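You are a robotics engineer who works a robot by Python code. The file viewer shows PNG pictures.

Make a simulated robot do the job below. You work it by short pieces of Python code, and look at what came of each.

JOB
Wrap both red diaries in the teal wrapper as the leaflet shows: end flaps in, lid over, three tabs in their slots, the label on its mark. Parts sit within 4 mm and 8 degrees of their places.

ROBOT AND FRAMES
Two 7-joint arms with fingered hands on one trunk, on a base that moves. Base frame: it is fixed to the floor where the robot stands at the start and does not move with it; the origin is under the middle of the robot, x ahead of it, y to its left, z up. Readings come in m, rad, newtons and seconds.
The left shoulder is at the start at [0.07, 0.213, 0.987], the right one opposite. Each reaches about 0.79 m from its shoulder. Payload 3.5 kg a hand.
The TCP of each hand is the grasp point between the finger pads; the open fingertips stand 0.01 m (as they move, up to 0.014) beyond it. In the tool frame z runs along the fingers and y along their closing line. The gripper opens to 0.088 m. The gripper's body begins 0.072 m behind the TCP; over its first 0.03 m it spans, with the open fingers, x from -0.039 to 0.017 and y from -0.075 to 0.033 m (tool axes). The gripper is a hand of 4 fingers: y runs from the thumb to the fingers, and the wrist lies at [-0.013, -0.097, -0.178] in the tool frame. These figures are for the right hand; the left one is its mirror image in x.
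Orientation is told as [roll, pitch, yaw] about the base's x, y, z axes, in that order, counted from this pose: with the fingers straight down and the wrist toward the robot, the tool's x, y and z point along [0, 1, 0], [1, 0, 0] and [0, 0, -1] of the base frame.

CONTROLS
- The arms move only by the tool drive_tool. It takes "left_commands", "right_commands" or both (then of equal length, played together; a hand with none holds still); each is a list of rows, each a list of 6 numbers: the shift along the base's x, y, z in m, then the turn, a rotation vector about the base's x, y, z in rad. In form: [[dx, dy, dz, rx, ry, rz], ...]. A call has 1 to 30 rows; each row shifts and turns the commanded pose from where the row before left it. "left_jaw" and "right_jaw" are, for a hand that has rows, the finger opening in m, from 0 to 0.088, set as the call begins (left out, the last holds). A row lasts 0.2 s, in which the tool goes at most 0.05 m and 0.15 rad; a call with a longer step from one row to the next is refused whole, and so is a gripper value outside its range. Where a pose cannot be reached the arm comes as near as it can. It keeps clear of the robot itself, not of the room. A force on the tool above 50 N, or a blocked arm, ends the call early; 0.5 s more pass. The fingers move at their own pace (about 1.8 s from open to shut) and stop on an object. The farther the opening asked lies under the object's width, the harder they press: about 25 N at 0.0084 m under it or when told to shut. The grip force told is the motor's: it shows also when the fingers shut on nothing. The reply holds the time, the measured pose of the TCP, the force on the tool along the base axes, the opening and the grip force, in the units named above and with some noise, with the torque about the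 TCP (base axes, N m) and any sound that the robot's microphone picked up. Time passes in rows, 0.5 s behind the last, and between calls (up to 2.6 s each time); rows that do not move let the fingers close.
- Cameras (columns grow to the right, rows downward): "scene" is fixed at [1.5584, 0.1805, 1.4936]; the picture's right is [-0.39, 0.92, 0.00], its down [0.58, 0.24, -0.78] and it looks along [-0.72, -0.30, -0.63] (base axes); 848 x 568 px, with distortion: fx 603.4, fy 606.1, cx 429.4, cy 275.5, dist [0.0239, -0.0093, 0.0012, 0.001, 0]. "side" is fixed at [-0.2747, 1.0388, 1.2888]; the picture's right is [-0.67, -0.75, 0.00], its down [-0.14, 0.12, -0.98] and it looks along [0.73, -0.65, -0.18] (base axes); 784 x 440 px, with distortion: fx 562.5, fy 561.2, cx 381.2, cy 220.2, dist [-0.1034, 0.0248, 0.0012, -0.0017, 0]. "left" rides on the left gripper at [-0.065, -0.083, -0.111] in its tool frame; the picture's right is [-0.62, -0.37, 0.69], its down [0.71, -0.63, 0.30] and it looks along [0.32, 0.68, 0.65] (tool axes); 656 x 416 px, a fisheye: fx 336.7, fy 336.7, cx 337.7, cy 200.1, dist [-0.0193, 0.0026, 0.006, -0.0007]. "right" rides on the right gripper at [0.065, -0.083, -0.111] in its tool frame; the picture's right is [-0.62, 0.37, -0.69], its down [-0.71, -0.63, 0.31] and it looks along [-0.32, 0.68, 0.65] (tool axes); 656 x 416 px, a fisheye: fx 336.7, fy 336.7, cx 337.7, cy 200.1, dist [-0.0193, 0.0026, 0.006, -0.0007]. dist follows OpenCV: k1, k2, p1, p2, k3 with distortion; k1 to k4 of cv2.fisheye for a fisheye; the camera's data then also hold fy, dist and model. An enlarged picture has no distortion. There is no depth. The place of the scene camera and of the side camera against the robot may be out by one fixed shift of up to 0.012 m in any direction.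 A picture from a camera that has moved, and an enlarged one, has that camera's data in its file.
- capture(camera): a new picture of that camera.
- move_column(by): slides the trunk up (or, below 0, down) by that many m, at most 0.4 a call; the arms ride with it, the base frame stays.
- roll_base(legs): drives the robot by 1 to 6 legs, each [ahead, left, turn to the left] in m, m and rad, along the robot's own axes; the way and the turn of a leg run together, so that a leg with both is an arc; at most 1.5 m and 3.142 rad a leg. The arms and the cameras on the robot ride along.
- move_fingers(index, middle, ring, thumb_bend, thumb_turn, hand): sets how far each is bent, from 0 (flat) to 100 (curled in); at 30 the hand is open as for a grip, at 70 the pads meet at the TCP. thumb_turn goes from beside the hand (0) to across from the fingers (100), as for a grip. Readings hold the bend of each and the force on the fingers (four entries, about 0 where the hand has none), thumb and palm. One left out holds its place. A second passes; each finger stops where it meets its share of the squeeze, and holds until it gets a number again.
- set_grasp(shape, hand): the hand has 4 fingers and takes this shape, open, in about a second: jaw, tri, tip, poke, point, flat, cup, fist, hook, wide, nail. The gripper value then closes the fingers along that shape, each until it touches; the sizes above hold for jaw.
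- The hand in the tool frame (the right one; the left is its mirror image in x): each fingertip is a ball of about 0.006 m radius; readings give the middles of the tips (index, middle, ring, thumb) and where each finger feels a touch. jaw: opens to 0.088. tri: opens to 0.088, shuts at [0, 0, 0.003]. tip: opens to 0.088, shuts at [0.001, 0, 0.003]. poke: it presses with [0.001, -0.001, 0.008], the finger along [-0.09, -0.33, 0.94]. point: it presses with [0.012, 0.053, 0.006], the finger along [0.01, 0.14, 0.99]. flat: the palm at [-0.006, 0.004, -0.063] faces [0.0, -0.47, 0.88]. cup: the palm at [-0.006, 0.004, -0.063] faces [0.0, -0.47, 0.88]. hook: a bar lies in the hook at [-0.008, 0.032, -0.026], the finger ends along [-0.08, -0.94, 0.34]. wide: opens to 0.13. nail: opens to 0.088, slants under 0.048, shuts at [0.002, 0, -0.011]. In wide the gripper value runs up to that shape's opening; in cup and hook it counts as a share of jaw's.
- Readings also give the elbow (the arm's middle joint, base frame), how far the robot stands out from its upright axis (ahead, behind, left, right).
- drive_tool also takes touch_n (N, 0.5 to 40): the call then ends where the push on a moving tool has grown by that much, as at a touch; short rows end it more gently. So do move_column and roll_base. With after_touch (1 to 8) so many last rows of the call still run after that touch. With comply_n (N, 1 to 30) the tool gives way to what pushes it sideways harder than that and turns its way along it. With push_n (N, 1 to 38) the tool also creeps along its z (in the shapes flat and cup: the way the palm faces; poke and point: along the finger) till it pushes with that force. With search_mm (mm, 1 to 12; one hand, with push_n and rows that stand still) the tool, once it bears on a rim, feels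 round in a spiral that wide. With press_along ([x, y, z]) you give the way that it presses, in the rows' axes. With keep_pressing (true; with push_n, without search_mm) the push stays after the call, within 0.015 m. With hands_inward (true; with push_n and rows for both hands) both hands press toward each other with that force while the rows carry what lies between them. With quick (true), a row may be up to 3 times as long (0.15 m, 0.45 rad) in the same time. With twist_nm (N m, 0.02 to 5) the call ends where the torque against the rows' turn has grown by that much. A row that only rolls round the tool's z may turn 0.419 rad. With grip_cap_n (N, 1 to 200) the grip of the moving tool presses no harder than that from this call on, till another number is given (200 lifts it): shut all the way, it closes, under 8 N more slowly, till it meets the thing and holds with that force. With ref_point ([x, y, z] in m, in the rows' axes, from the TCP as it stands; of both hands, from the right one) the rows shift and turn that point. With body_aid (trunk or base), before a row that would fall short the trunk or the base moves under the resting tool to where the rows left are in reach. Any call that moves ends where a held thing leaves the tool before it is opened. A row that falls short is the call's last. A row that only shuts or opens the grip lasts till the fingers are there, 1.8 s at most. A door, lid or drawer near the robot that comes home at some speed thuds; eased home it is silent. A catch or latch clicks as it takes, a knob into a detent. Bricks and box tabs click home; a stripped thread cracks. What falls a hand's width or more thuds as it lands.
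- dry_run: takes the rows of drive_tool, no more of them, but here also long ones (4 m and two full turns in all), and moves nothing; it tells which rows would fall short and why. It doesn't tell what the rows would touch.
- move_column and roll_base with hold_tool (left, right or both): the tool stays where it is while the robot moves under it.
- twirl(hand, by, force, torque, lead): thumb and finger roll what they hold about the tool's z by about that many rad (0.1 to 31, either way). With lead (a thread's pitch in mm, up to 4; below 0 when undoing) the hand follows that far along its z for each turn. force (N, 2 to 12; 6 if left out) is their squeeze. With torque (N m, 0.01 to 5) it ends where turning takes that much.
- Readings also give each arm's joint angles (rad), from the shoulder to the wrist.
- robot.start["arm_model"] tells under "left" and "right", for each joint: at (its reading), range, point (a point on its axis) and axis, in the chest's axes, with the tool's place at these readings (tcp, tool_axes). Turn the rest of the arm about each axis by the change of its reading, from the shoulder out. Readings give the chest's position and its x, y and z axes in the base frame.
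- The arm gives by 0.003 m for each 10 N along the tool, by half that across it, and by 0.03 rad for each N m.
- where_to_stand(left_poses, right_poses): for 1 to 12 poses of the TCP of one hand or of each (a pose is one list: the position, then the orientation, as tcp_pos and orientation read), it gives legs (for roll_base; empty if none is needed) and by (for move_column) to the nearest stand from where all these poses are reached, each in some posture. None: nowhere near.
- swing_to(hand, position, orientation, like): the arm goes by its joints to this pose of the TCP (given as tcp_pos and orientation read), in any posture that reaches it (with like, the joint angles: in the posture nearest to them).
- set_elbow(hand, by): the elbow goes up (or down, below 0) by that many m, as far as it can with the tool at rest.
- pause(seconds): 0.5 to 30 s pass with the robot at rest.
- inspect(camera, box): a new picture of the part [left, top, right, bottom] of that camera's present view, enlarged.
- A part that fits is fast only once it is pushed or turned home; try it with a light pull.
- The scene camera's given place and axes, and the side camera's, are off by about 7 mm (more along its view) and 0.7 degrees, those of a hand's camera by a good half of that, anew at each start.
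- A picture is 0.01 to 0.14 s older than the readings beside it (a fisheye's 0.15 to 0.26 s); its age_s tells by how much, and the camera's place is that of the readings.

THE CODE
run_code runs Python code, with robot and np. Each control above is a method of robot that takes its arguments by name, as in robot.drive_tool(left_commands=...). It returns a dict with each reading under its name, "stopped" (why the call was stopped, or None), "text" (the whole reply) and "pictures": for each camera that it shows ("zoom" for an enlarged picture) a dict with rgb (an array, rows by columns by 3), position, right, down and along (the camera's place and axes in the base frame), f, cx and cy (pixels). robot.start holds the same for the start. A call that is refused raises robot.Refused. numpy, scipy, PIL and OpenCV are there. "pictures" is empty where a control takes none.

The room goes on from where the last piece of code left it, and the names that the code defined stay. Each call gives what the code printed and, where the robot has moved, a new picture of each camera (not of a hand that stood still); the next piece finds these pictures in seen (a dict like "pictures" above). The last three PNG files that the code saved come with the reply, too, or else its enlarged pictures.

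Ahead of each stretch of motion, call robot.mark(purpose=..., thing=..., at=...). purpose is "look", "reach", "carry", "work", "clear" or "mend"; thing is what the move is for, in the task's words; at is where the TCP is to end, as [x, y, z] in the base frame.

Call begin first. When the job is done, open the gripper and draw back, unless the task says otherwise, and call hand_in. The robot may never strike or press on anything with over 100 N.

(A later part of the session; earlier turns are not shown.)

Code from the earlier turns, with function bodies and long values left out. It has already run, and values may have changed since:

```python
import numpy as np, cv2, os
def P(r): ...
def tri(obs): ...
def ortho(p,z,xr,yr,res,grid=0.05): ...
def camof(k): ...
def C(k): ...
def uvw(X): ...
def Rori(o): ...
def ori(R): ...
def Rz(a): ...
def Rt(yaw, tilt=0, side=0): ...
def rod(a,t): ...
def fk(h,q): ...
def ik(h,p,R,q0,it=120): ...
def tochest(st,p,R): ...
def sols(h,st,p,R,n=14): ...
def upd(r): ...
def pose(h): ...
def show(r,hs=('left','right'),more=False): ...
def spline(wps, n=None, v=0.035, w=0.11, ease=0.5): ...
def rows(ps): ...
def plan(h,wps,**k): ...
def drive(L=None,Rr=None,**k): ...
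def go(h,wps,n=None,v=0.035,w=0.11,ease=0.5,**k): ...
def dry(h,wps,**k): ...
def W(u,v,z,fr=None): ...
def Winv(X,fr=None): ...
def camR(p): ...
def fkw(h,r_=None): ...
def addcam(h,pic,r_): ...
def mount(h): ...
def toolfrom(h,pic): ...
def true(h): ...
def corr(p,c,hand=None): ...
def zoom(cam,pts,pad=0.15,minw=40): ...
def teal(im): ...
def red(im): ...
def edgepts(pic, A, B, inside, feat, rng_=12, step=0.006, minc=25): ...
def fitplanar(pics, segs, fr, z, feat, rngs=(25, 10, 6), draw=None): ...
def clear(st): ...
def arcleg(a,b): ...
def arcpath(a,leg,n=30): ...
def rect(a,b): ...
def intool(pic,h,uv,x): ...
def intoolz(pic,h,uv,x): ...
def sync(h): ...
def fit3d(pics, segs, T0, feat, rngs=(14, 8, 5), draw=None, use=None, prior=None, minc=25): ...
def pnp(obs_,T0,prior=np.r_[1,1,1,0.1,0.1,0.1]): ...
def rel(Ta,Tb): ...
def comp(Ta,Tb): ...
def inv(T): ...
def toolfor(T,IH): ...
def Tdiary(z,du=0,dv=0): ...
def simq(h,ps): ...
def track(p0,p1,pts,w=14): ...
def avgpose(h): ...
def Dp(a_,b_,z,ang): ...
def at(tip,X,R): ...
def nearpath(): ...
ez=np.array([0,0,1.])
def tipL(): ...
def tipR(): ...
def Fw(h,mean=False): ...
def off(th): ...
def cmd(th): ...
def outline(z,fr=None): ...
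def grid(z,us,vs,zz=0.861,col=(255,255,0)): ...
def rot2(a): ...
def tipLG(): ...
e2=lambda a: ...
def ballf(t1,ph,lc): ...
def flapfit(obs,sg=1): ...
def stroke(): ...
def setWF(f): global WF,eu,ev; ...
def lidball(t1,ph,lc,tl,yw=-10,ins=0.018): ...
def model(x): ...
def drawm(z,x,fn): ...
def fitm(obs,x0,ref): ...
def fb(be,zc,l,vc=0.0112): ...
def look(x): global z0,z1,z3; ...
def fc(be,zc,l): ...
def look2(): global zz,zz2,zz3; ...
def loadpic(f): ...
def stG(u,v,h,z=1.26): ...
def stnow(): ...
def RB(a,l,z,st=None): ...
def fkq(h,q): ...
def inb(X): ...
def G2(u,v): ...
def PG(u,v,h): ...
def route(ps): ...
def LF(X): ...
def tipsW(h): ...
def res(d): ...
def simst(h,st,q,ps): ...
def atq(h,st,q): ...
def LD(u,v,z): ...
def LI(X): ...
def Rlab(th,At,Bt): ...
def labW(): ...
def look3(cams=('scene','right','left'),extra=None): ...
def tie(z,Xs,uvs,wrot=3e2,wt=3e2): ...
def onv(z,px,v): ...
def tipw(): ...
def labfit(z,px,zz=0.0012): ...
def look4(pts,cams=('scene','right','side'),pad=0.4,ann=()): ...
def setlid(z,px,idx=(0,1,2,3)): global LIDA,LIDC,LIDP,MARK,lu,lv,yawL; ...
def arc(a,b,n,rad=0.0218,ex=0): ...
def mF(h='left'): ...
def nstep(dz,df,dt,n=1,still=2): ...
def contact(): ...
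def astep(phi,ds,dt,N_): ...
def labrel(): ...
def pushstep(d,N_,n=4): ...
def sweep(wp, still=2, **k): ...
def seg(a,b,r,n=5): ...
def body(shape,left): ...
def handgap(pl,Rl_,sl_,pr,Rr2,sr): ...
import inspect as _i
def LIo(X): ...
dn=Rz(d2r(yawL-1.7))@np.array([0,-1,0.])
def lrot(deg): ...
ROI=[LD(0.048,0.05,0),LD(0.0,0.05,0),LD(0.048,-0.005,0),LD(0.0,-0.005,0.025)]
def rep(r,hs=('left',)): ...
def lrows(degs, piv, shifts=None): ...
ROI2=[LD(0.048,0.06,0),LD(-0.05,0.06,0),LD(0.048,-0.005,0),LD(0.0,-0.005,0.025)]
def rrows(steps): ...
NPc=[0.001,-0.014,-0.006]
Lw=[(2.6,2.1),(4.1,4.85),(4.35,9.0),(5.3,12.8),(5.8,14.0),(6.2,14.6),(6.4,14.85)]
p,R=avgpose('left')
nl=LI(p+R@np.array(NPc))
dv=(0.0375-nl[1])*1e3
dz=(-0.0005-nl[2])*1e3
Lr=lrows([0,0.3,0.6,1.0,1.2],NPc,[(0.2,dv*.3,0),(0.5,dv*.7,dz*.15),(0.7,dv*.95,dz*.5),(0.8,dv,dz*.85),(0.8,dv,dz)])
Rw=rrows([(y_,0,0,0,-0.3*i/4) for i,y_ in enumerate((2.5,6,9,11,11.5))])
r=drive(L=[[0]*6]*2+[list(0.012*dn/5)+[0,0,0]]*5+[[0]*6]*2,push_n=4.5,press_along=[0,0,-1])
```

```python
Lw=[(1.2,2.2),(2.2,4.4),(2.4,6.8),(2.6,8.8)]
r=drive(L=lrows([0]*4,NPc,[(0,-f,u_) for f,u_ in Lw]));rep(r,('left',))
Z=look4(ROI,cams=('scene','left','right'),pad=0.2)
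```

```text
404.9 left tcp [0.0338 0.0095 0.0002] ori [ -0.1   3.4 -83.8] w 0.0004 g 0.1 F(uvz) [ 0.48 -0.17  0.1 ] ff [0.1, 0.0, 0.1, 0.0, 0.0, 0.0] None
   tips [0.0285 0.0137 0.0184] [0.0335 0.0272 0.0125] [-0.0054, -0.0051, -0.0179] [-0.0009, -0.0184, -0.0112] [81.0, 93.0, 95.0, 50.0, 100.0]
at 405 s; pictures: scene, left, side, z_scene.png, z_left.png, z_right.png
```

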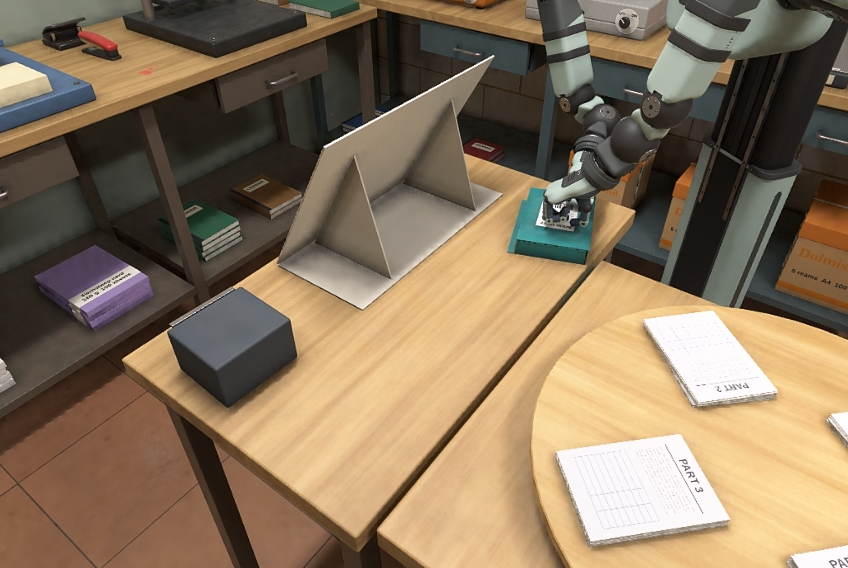

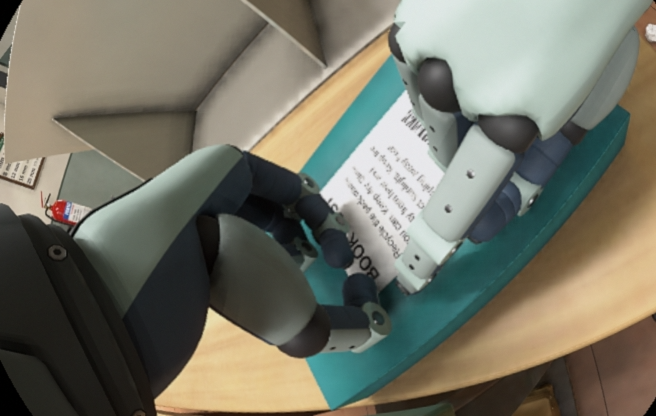

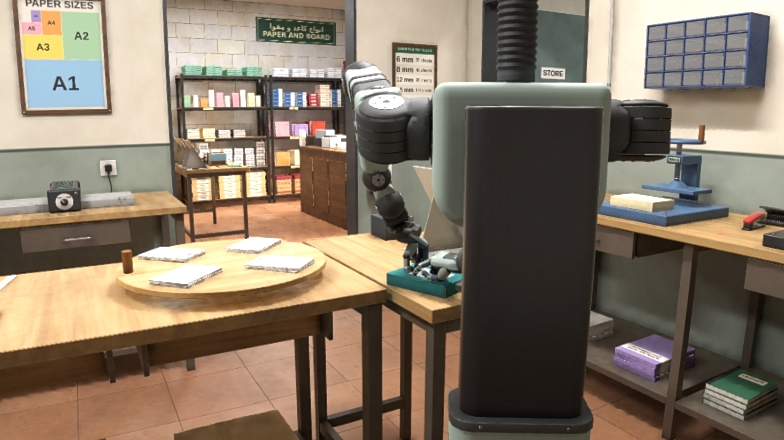

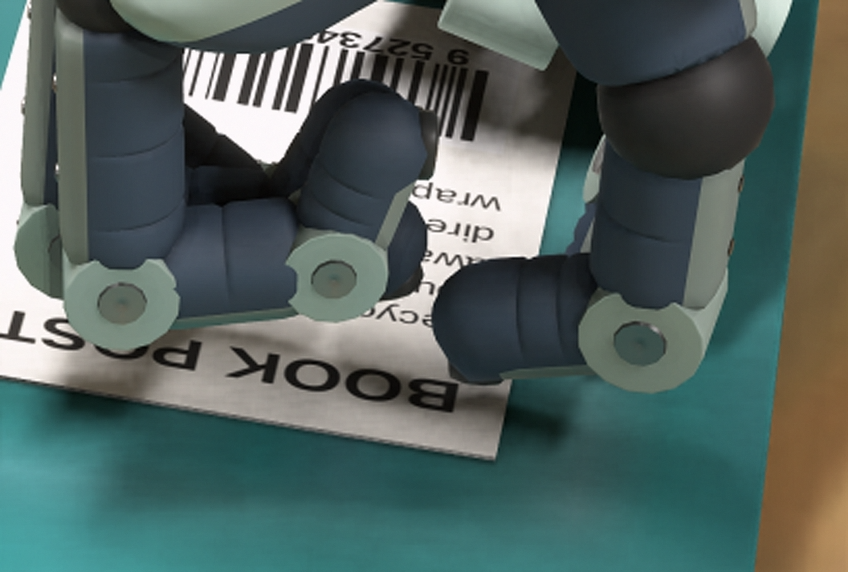

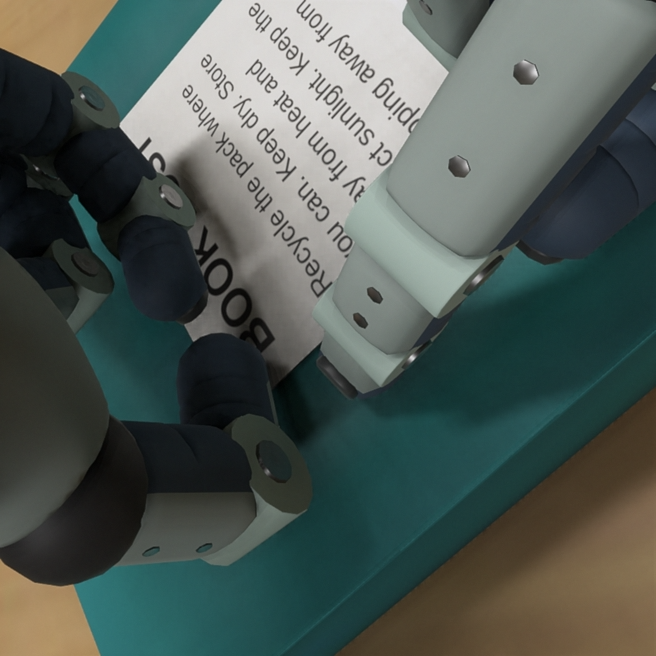

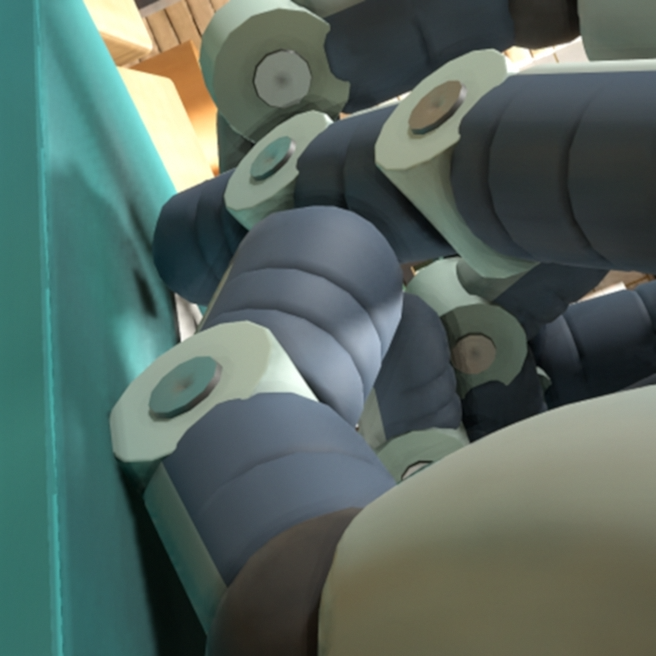

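```python
p,R=avgpose('left');nl=LI(p+R@np.array(NPc));print(nl)
dv=(0.0365-nl[1])*1e3;dz=(-0.0005-nl[2])*1e3;duu=-4.8
Lr=lrows([0,-0.2,-0.4,-0.6],NPc,[(duu*.3,dv*.45,0),(duu*.7,dv*.9,dz*.25),(duu,dv,dz*.7),(duu,dv,dz)])
robot.mark(purpose='mend',thing='label',at=LD(0.029,0.017,-0.007).tolist())
r=drive(L=Lr);rep(r,('left',))
r=drive(L=[[0]*6]*1+[list(0.0105*dn/5)+[0,0,0]]*5+[[0]*6]*2,push_n=4.0,press_along=[0,0,-1]);rep(r,('left','right'))
def lstep(f,u_,still=2):
    r=drive(L=lrows([0],NPc,[(0,-f,u_)])+[[0]*6]*still);rep(r);F=np.array(r.get('left_mean force',r['left_contact_force']));return -F@dn,F[2],r
F=np.array(r['left_mean force']);H_,Z_=-F@dn,F[2]
if H_>4:
    H_,Z_,r=lstep(0.26*(Z_-1)+0.7*(6.5-H_),0.5*(Z_-1))
Z=look4(ROI,cams=('scene','left','right'),pad=0.2)
```

```text
[0.03520948 0.02310084 0.00700446]
406.0 left tcp [ 0.0292  0.0237 -0.0058] ori [ -0.1   4.  -83.8] w 0.0003 g 0.0 F(uvz) [-0.42 -0.14 -0.5 ] ff [0.0, 0.0, 0.1, 0.0, 0.0, 0.1] None
   tips [0.0239 0.0278 0.0124] [0.0291 0.0415 0.0067] [-0.0054, -0.0051, -0.0179] [-0.0007, -0.0186, -0.0113] [81.0, 93.0, 95.0, 50.0, 100.0]
407.9 left tcp [ 0.0289  0.0147 -0.0076] ori [ -0.2   4.  -83.8] w 0.0012 g 5.3 F(uvz) [-0.71  5.19  5.82] ff [0.1, 0.0, 0.0, 0.0, 9.7, 0.0] None
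   tips [0.0237 0.0187 0.0106] [0.0288 0.0325 0.005 ] [-0.0054, -0.0051, -0.0179] [-0.0007, -0.0186, -0.0113] [81.0, 93.0, 95.0, 50.0, 100.0]
   touch [None, None, None, (array([ 0.0297,  0.0296, -0.0013]), [0.0003, -0.0153, -0.0053])]
407.9 right tcp [-0.0318  0.0261 -0.0146] ori [-15.7 -29.1  11.5] w 0.0805 g 0.0 F(uvz) [ 1.22 -0.8  17.33] ff [0.1, 0.1, 0.0, 0.0, 17.5, 0.1] None
   tips [0.0141 0.0402 0.008 ] [-0.0189  0.0472  0.0157] [0.0116, 0.0518, -0.0002] [0.0142, 0.0271, -0.0244] [30.0, 100.0, 100.0, 98.0, 87.0]
   touch [None, None, None, (array([-0.035 ,  0.0455, -0.0005]), [0.0152, 0.0051, -0.0181])]
408.6 left tcp [ 0.0288  0.0125 -0.006 ] ori [ -0.3   4.1 -83.8] w 0.0023 g 4.6 F(uvz) [0.34 5.69 2.59] ff [0.1, 0.0, 0.1, 0.0, 8.5, 0.0] None
   tips [0.0235 0.0165 0.0123] [0.0282 0.0317 0.0061] [-0.0054, -0.0051, -0.0179] [-0.0012, -0.02, -0.0106] [81.0, 93.0, 95.0, 50.0, 100.0]
   touch [None, None, None, (array([ 0.028 ,  0.0295, -0.0002]), [-0.0013, -0.0173, -0.0045])]
at 409 s; pictures: scene, left, side, z_scene.png, z_left.png, z_right.png
```

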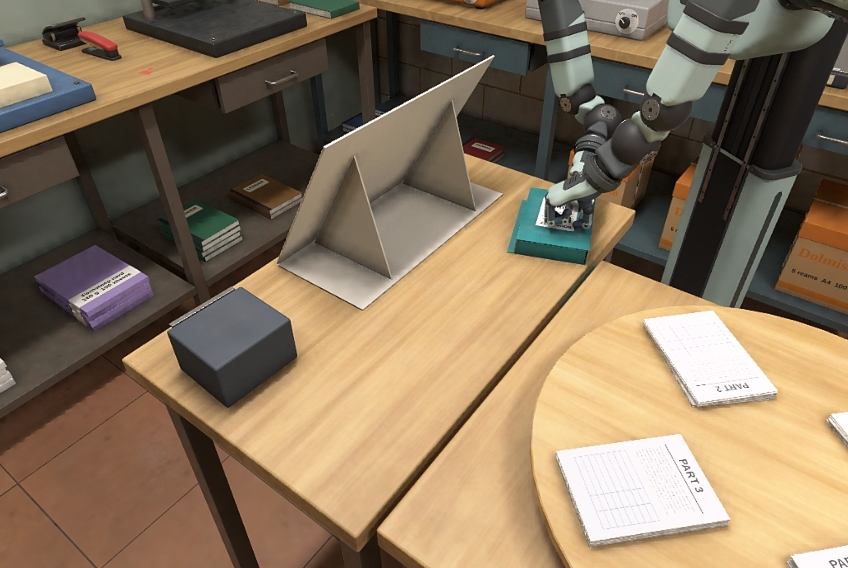

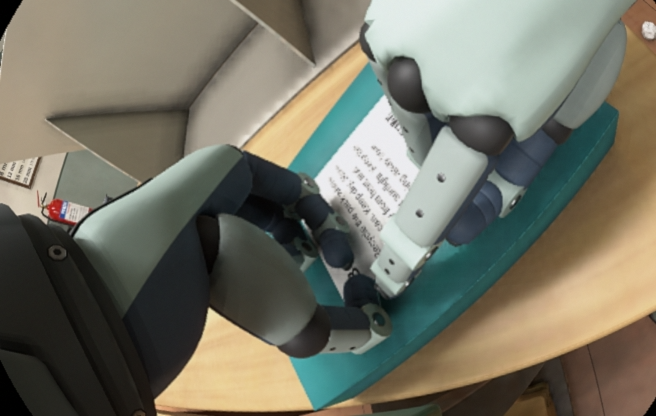

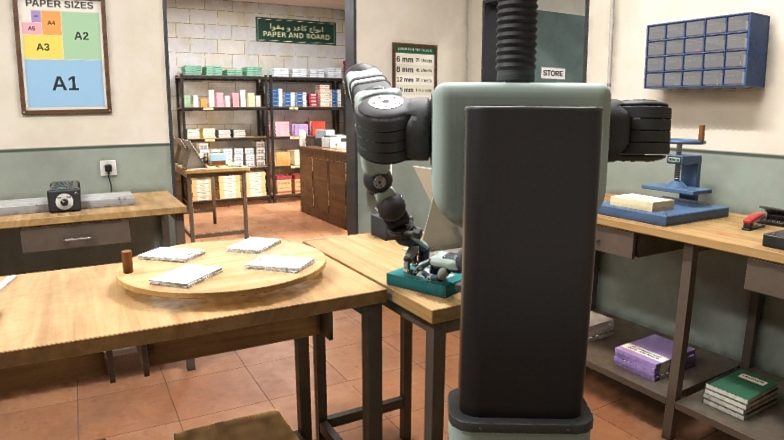

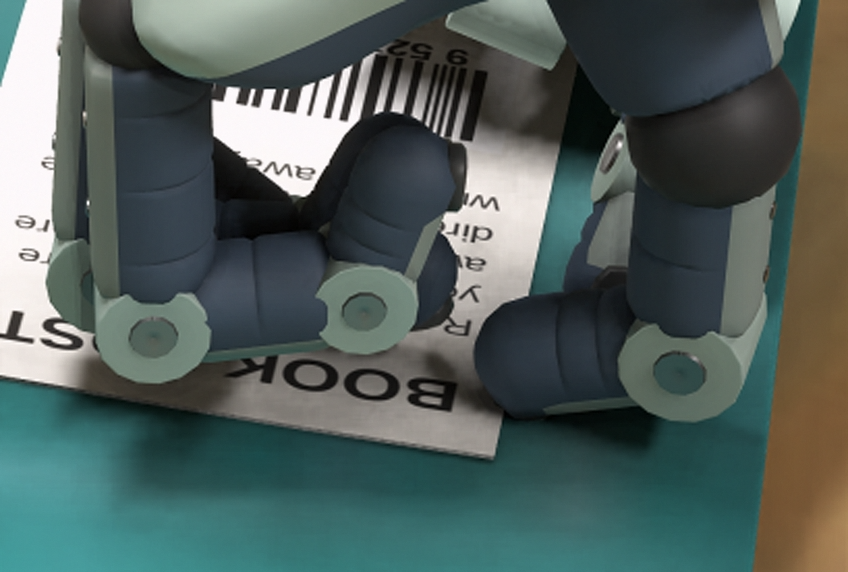

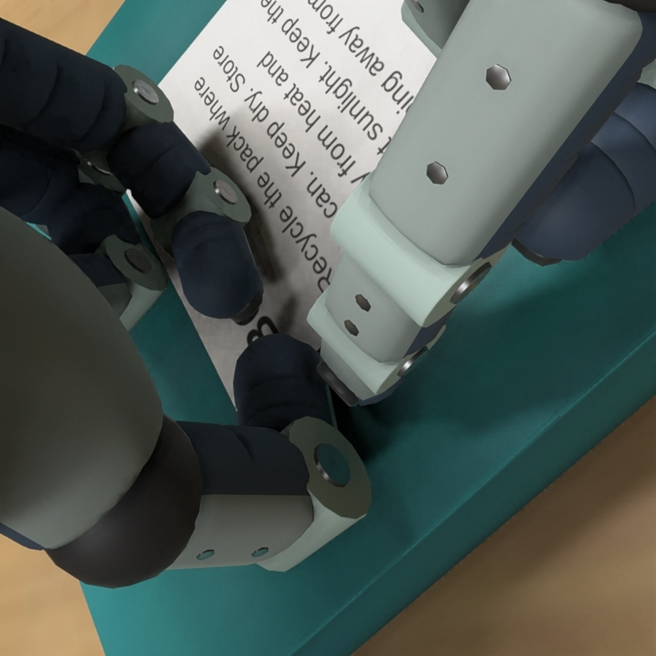

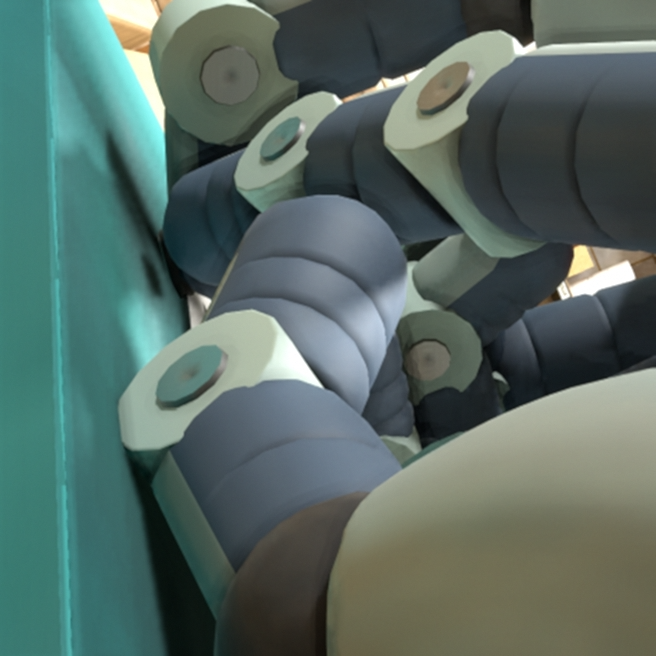

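```python
H_,Z_,r=lstep(0.5,2.4)
if H_>3.5:
    H_,Z_,r=lstep(0.2+0.5*(5.5-H_),2.2)
Z=look4(ROI,cams=('scene','left','right'),pad=0.2)
```

```text
409.3 left tcp [ 0.0291  0.0124 -0.0053] ori [ -0.3   4.1 -83.8] w 0.0026 g 3.8 F(uvz) [ 0.6   4.55 -0.34] ff [0.0, 0.0, 0.0, 0.0, 7.2, 0.1] None
   tips [0.0239 0.0163 0.013 ] [0.0288 0.0329 0.006 ] [-0.0054, -0.0051, -0.0179] [-0.001, -0.0213, -0.0098] [81.0, 93.0, 95.0, 50.0, 100.0]
   touch [None, None, None, (array([0.0266, 0.0303, 0.0007]), [-0.0031, -0.0182, -0.0047])]
410.0 left tcp [ 0.0286  0.0122 -0.0036] ori [ -0.3   4.1 -83.8] w 0.0029 g 3.6 F(uvz) [ 0.37  5.01 -0.84] ff [0.0, 0.0, 0.0, 0.0, 7.3, 0.0] None
   tips [0.0234 0.0161 0.0146] [0.0283 0.0327 0.0077] [-0.0054, -0.0051, -0.0179] [-0.001, -0.0213, -0.0098] [81.0, 93.0, 95.0, 50.0, 100.0]
   touch [None, None, None, (array([0.0253, 0.0309, 0.0026]), [-0.0039, -0.019, -0.0049])]
at 410 s; pictures: scene, side, z_scene.png, z_left.png, z_right.png
```

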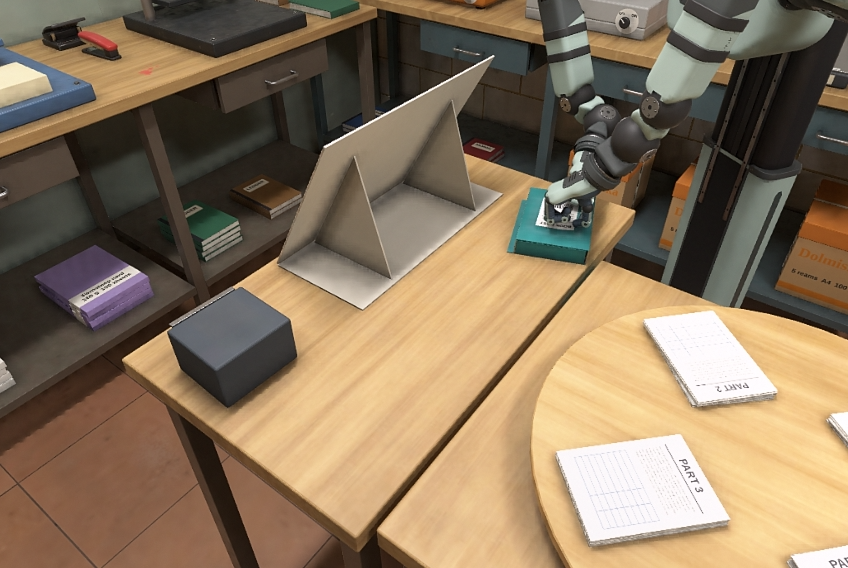

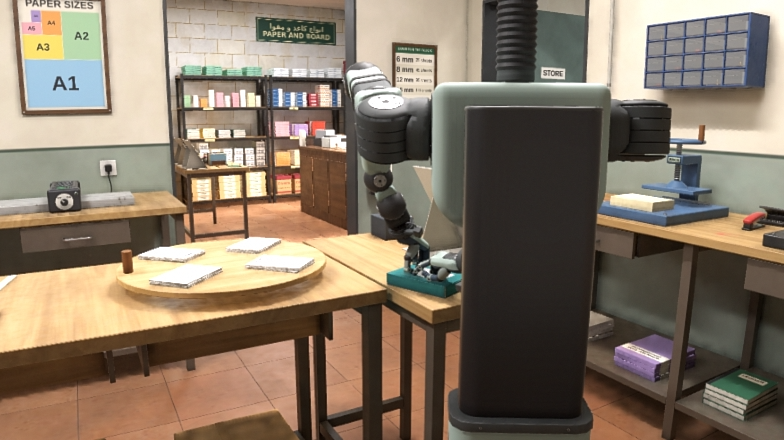

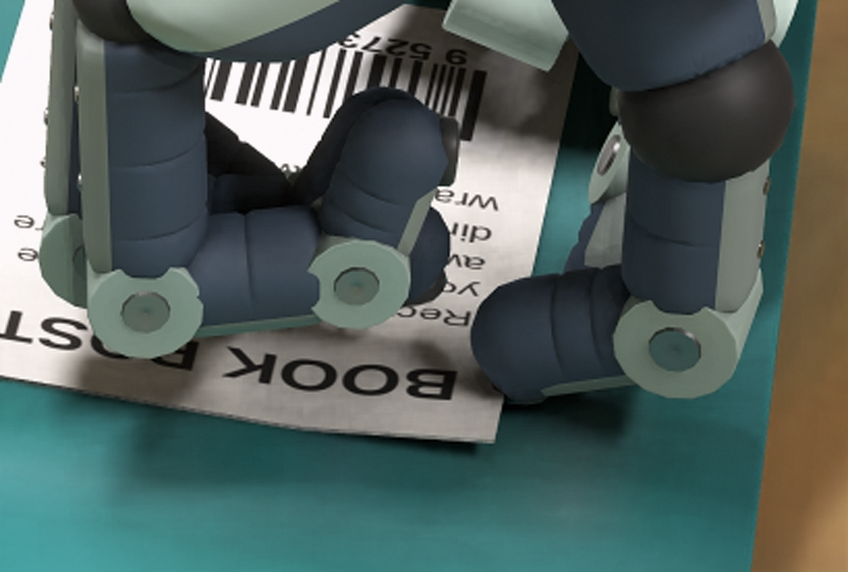

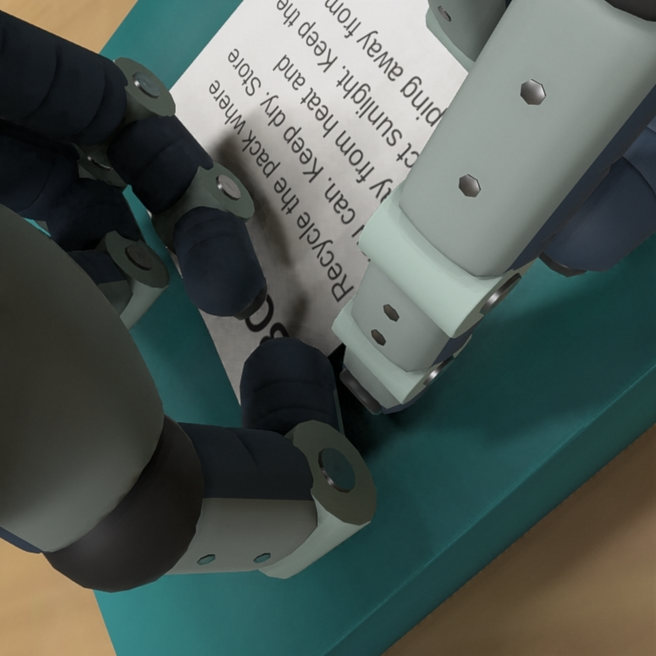

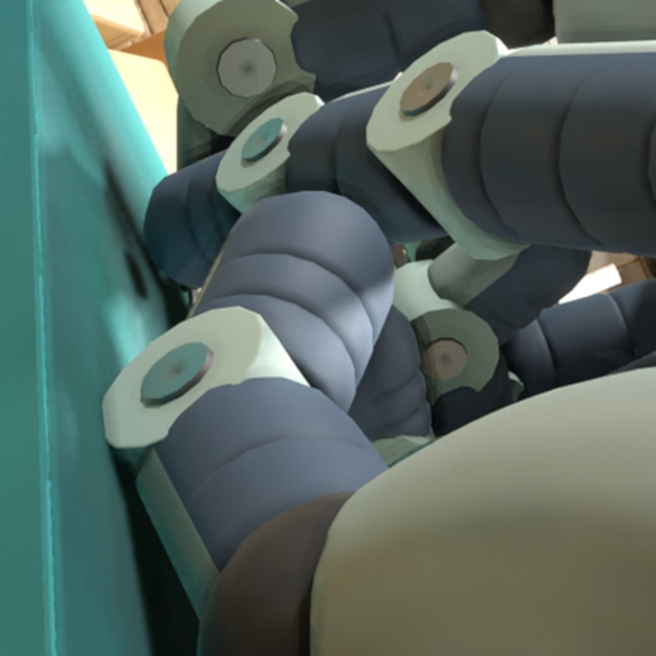

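```python
NPc=[-0.002,-0.0185,-0.005]
def lstep2(f,u_,dp,n=2):
    r=drive(L=lrows([-dp*(i+1)/n for i in range(n)],NPc,[(0,-f*(i+1)/n,u_*(i+1)/n) for i in range(n)])+[[0]*6]*2);rep(r);F=np.array(r['left_mean force']);return -F@dn,F[2],r
ok=True
for f,u_,dp in((0.4,3.3,5),(0.8,3.3,5),(1.2,3.3,5)):
    H_,Z_,r=lstep2(f+np.clip(0.4*(5.3-H_),-0.6,0.8),u_,dp)
    if H_<2.0:ok=False;break
print(ok)
Z=look4(ROI,cams=('scene','left','right'),pad=0.2)
```

```text
410.9 left tcp [ 0.029   0.0118 -0.001 ] ori [  0.    9.4 -84. ] w 0.0029 g 4.7 F(uvz) [ 0.64  4.64 -0.68] ff [0.0, 0.0, 0.1, 0.1, 9.0, 0.1] None
   tips [0.0237 0.0141 0.0175] [0.0286 0.0313 0.0122] [-0.0054, -0.0051, -0.0179] [-0.001, -0.0213, -0.0098] [81.0, 93.0, 95.0, 50.0, 100.0]
   touch [None, None, None, (array([0.0257, 0.0292, 0.0057]), [-0.0039, -0.0181, -0.0037])]
411.8 left tcp [0.0288 0.0113 0.0017] ori [  0.1  14.1 -84. ] w 0.0028 g 4.6 F(uvz) [0.52 3.47 0.04] ff [0.0, 0.0, 0.1, 0.1, 10.0, 0.0] None
   tips [0.0234 0.0121 0.0203] [0.0279 0.0284 0.0166] [-0.0054, -0.0051, -0.0179] [-0.0014, -0.0201, -0.0103] [81.0, 93.0, 95.0, 50.0, 100.0]
   touch [None, None, None, (array([0.0256, 0.0283, 0.0105]), [-0.0037, -0.0185, -0.0045])]
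412.7 left tcp [0.0291 0.0099 0.0028] ori [  0.   19.3 -83.8] w 0.0026 g 6.8 F(uvz) [0.26 3.68 0.97] ff [0.0, 0.1, 0.0, 0.0, 14.1, 0.1] None
   tips [0.0236 0.009  0.0214] [0.0282 0.0255 0.0192] [-0.0054, -0.0051, -0.0179] [-0.0014, -0.0201, -0.0103] [81.0, 93.0, 95.0, 50.0, 100.0]
   touch [None, None, None, (array([0.0254, 0.0259, 0.0127]), [-0.0042, -0.0182, -0.0041])]
True
at 413 s; pictures: scene, left, side, z_scene.png, z_left.png, z_right.png
```

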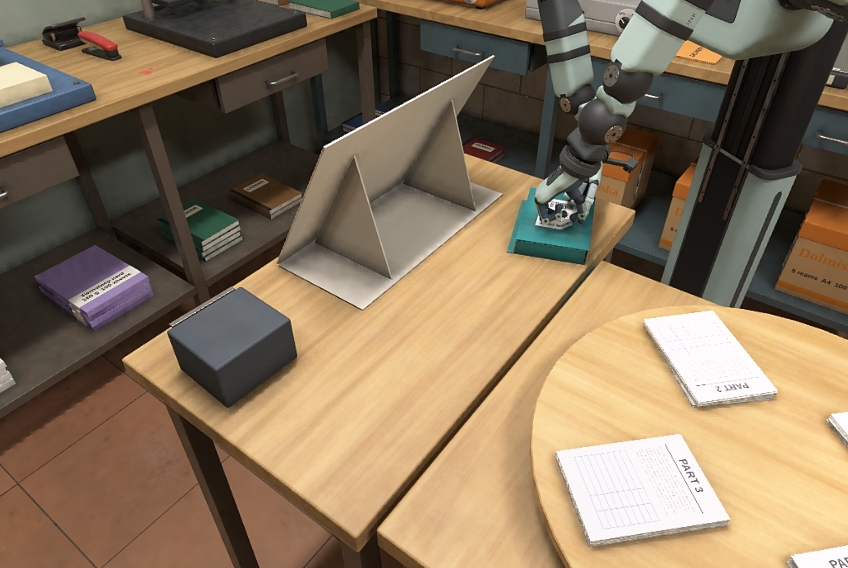

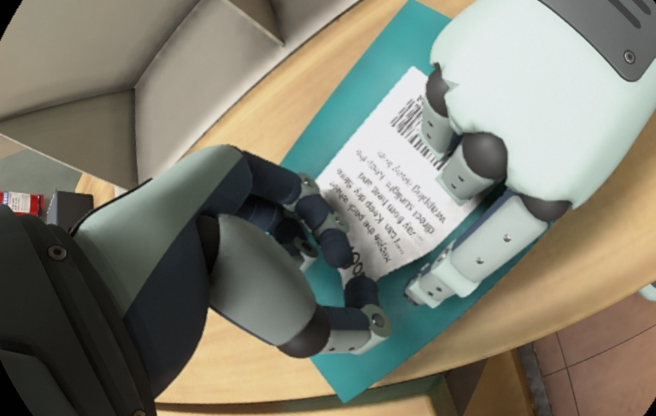

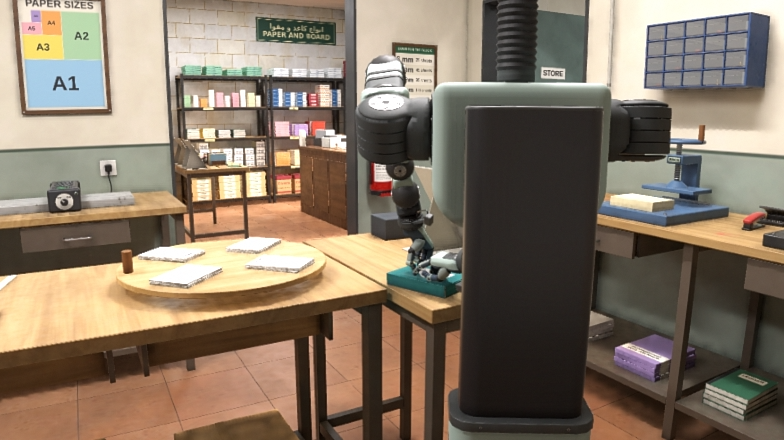

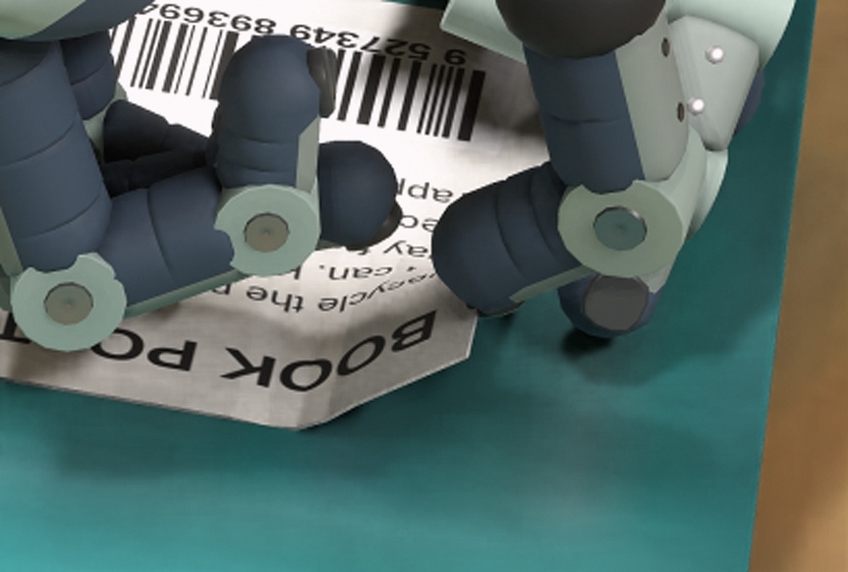

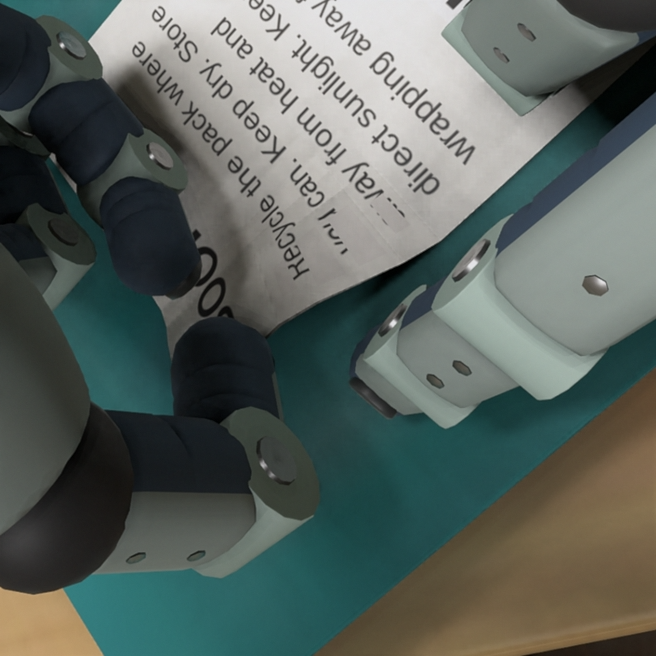

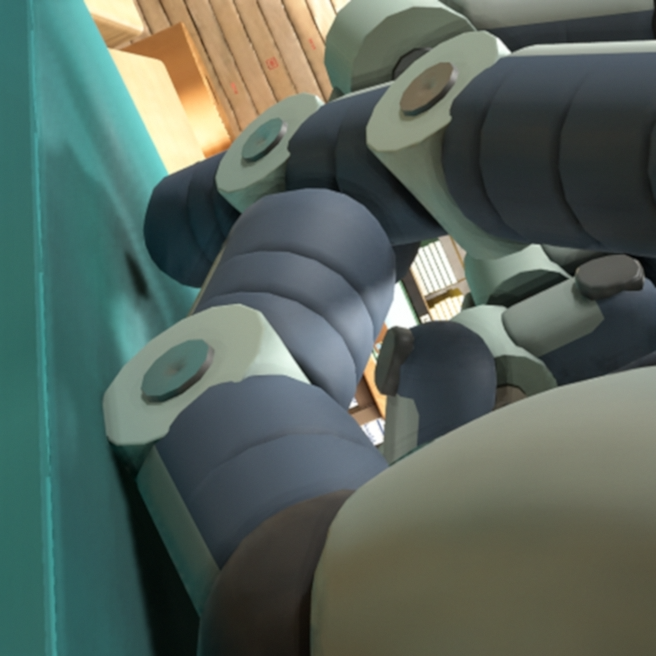

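```python
r=drive(Rr=rrows([(y_,0,0,0,0) for y_ in(-4,-8,-10.5)])+[[0]*6]*2);rep(r,('left','right'))
Z=look4(ROI,cams=('scene','left','side'),pad=0.2)
```

```text
413.8 left tcp [0.0295 0.0095 0.0034] ori [  0.   19.3 -83.8] w 0.0026 g 7.3 F(uvz) [-0.23  3.92  1.08] ff [0.0, 0.0, 0.1, 0.0, 14.9, 0.0] None
   tips [0.0241 0.0086 0.0219] [0.0286 0.0251 0.0197] [-0.0054, -0.0051, -0.0179] [-0.0014, -0.0201, -0.0103] [81.0, 93.0, 95.0, 50.0, 100.0]
   touch [None, None, None, (array([0.0257, 0.0258, 0.0133]), [-0.0043, -0.0185, -0.004])]
413.8 right tcp [-0.0367  0.0258 -0.0148] ori [-15.9 -28.7   1.3] w 0.0805 g 0.0 F(uvz) [-0.21 -1.5  16.68] ff [0.0, 0.0, 0.0, 0.0, 17.1, 0.1] None
   tips [0.0111 0.0314 0.0076] [-0.02    0.0456  0.0172] [0.0116, 0.0518, -0.0002] [0.0151, 0.0279, -0.0263] [30.0, 100.0, 100.0, 99.0, 87.0]
   touch [None, None, None, (array([-0.0362,  0.0449,  0.0002]), [0.0146, 0.0057, -0.0186])]
at 414 s; pictures: scene, right, side, z_scene.png, z_left.png, z_side.png
```

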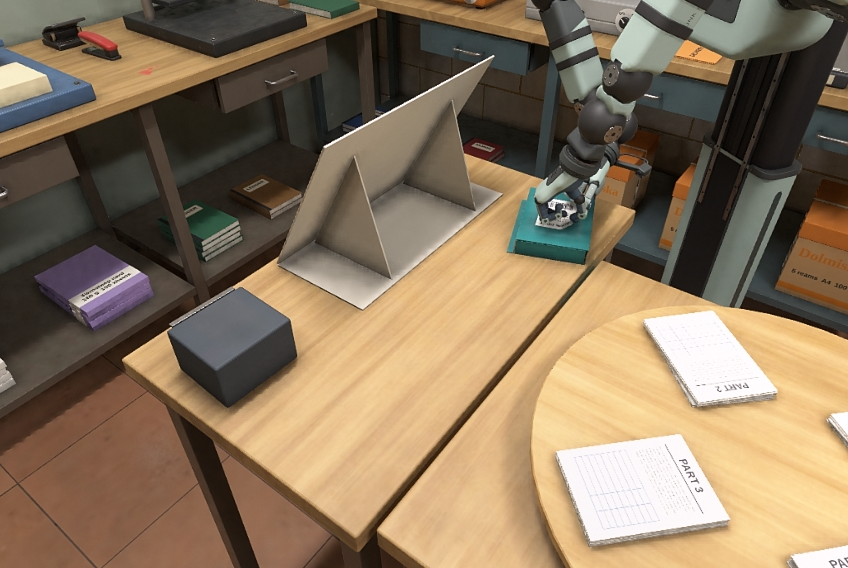

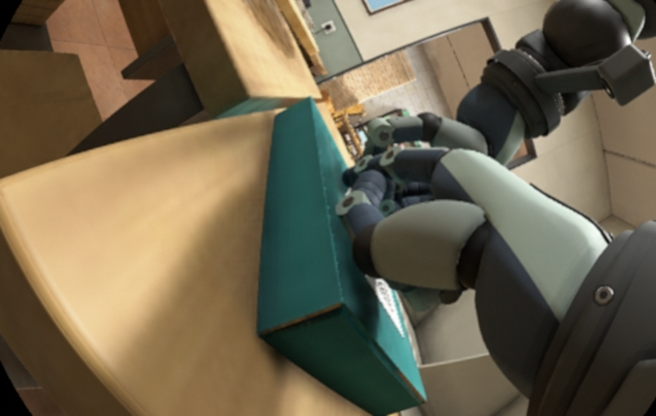

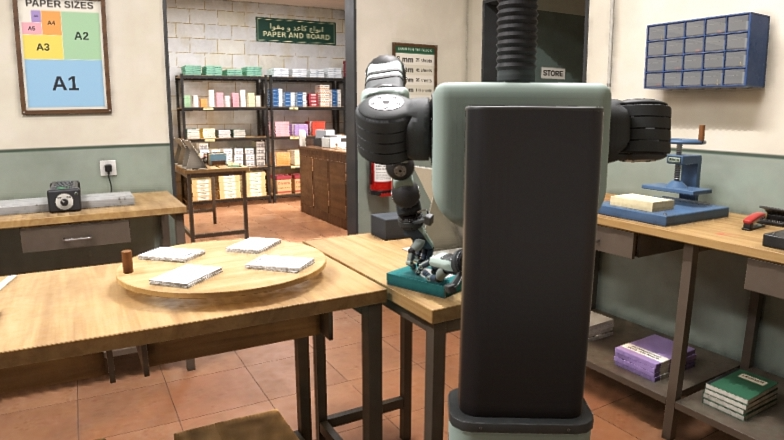

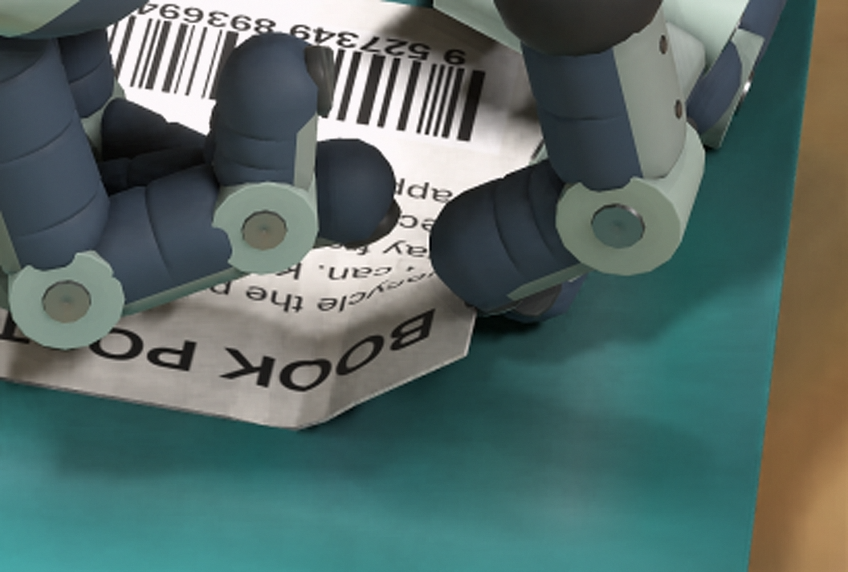

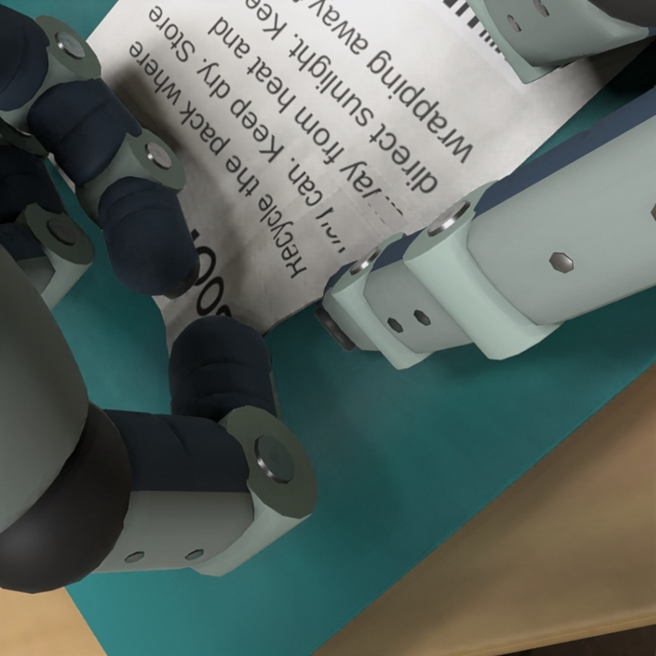

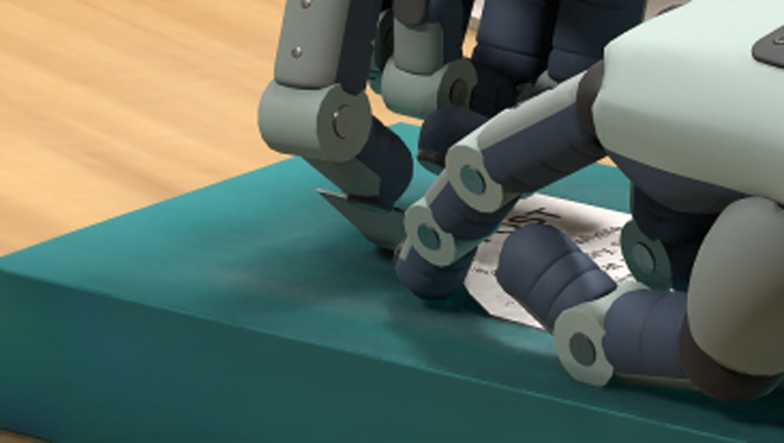

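```python
A_=tri([Z['scene'],Z['side']],[(467,356),(318,188)]) if False else None
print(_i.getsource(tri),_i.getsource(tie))
pts=[LD(0.0407,0.0262,0.0135),LD(0.025,0.0265,0.0135),LD(0.009,0.027,0.0135),LD(0.009,0.0315,0.0008),LD(-0.007,0.032,0.0008),LD(-0.022,0.0325,0.0008),LD(0.040,0.009,0.0008),LD(0.009,0.0098,0.0008),LD(-0.054,0.0335,0.0008)]
Z=look4(ROI2,cams=('scene','left','side'),pad=0.1,ann=pts)
```

```text
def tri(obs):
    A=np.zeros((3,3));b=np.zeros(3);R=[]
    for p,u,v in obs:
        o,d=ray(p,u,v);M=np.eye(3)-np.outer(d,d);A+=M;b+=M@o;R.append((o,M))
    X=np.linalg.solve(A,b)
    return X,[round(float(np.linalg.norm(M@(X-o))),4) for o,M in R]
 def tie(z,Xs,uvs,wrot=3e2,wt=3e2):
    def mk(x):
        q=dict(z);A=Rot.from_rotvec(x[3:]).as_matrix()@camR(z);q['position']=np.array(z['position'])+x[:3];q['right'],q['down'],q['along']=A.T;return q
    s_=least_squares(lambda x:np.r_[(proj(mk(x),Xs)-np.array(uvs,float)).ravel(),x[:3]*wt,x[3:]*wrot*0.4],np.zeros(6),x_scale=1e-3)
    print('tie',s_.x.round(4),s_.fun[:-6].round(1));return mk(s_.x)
at 414 s; pictures: z_scene.png, z_left.png, z_side.png
```

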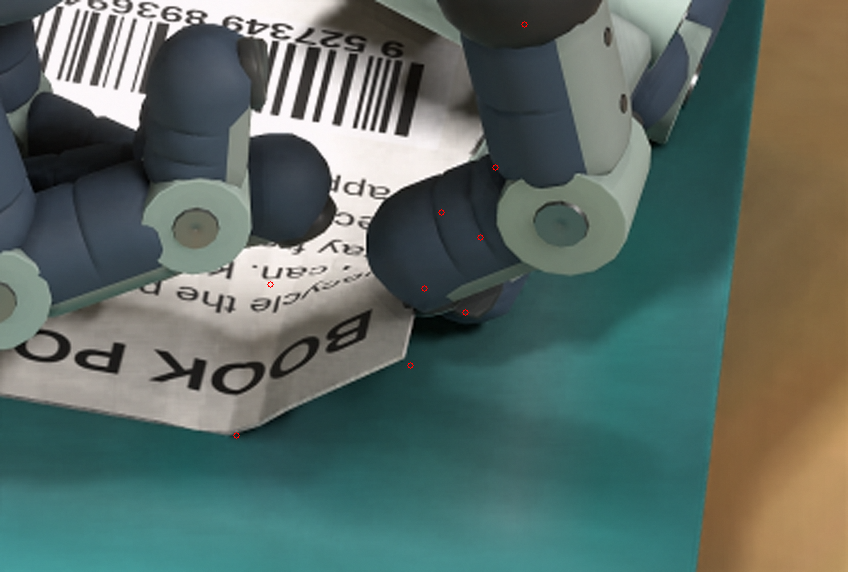

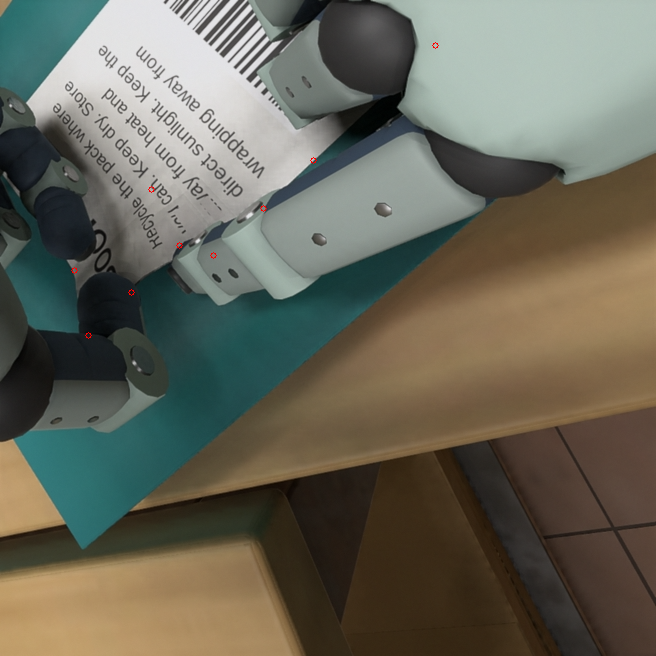

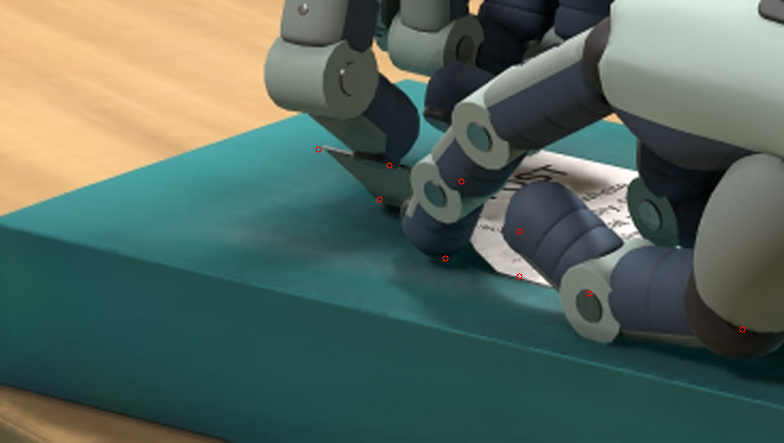

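```python
Rw=rrows([(-1.7,-0.5,0.8,0,0),(-3.2,-1.0,1.6,0,0)])
Lr=lrows([0,0,0,2,5,8],NPc,[(0,0,0),(0,0.5,0.3),(0,3,0.8),(0.3,6,1.2),(0.6,9,1.2),(1,12,0.8)])
r=drive(L=Lr+[[0]*6]*2,Rr=Rw);rep(r,('left','right'))
Z=look4(ROI,cams=('scene','left','side'),pad=0.2)
```

```text
415.6 left tcp [0.0295 0.0183 0.0068] ori [  0.3  11.1 -83.7] w 0.0002 g 0.0 F(uvz) [-0.18 -0.21  0.23] ff [0.0, 0.1, 0.1, 0.1, 0.0, 0.0] None
   tips [0.024  0.02   0.0254] [0.0287 0.0333 0.0223] [-0.0054, -0.0051, -0.0179] [-0.0012, -0.0177, -0.0123] [81.0, 93.0, 95.0, 50.0, 100.0]
415.6 right tcp [-0.0379  0.0258 -0.0153] ori [-15.7 -27.9  -2.1] w 0.0805 g 0.1 F(uvz) [-2.28 -1.53 18.05] ff [0.0, 0.1, 0.0, 0.0, 18.2, 0.1] None
   tips [0.0105 0.0287 0.0063] [-0.0202  0.0447  0.0145] [0.0116, 0.0518, -0.0002] [0.0155, 0.0264, -0.0249] [30.0, 100.0, 100.0, 98.0, 87.0]
   touch [None, None, None, (array([-0.0362,  0.0452, -0.0007]), [0.015, 0.0053, -0.0185])]
at 416 s; pictures: scene, right, left, side, z_scene.png, z_left.png, z_side.png
```

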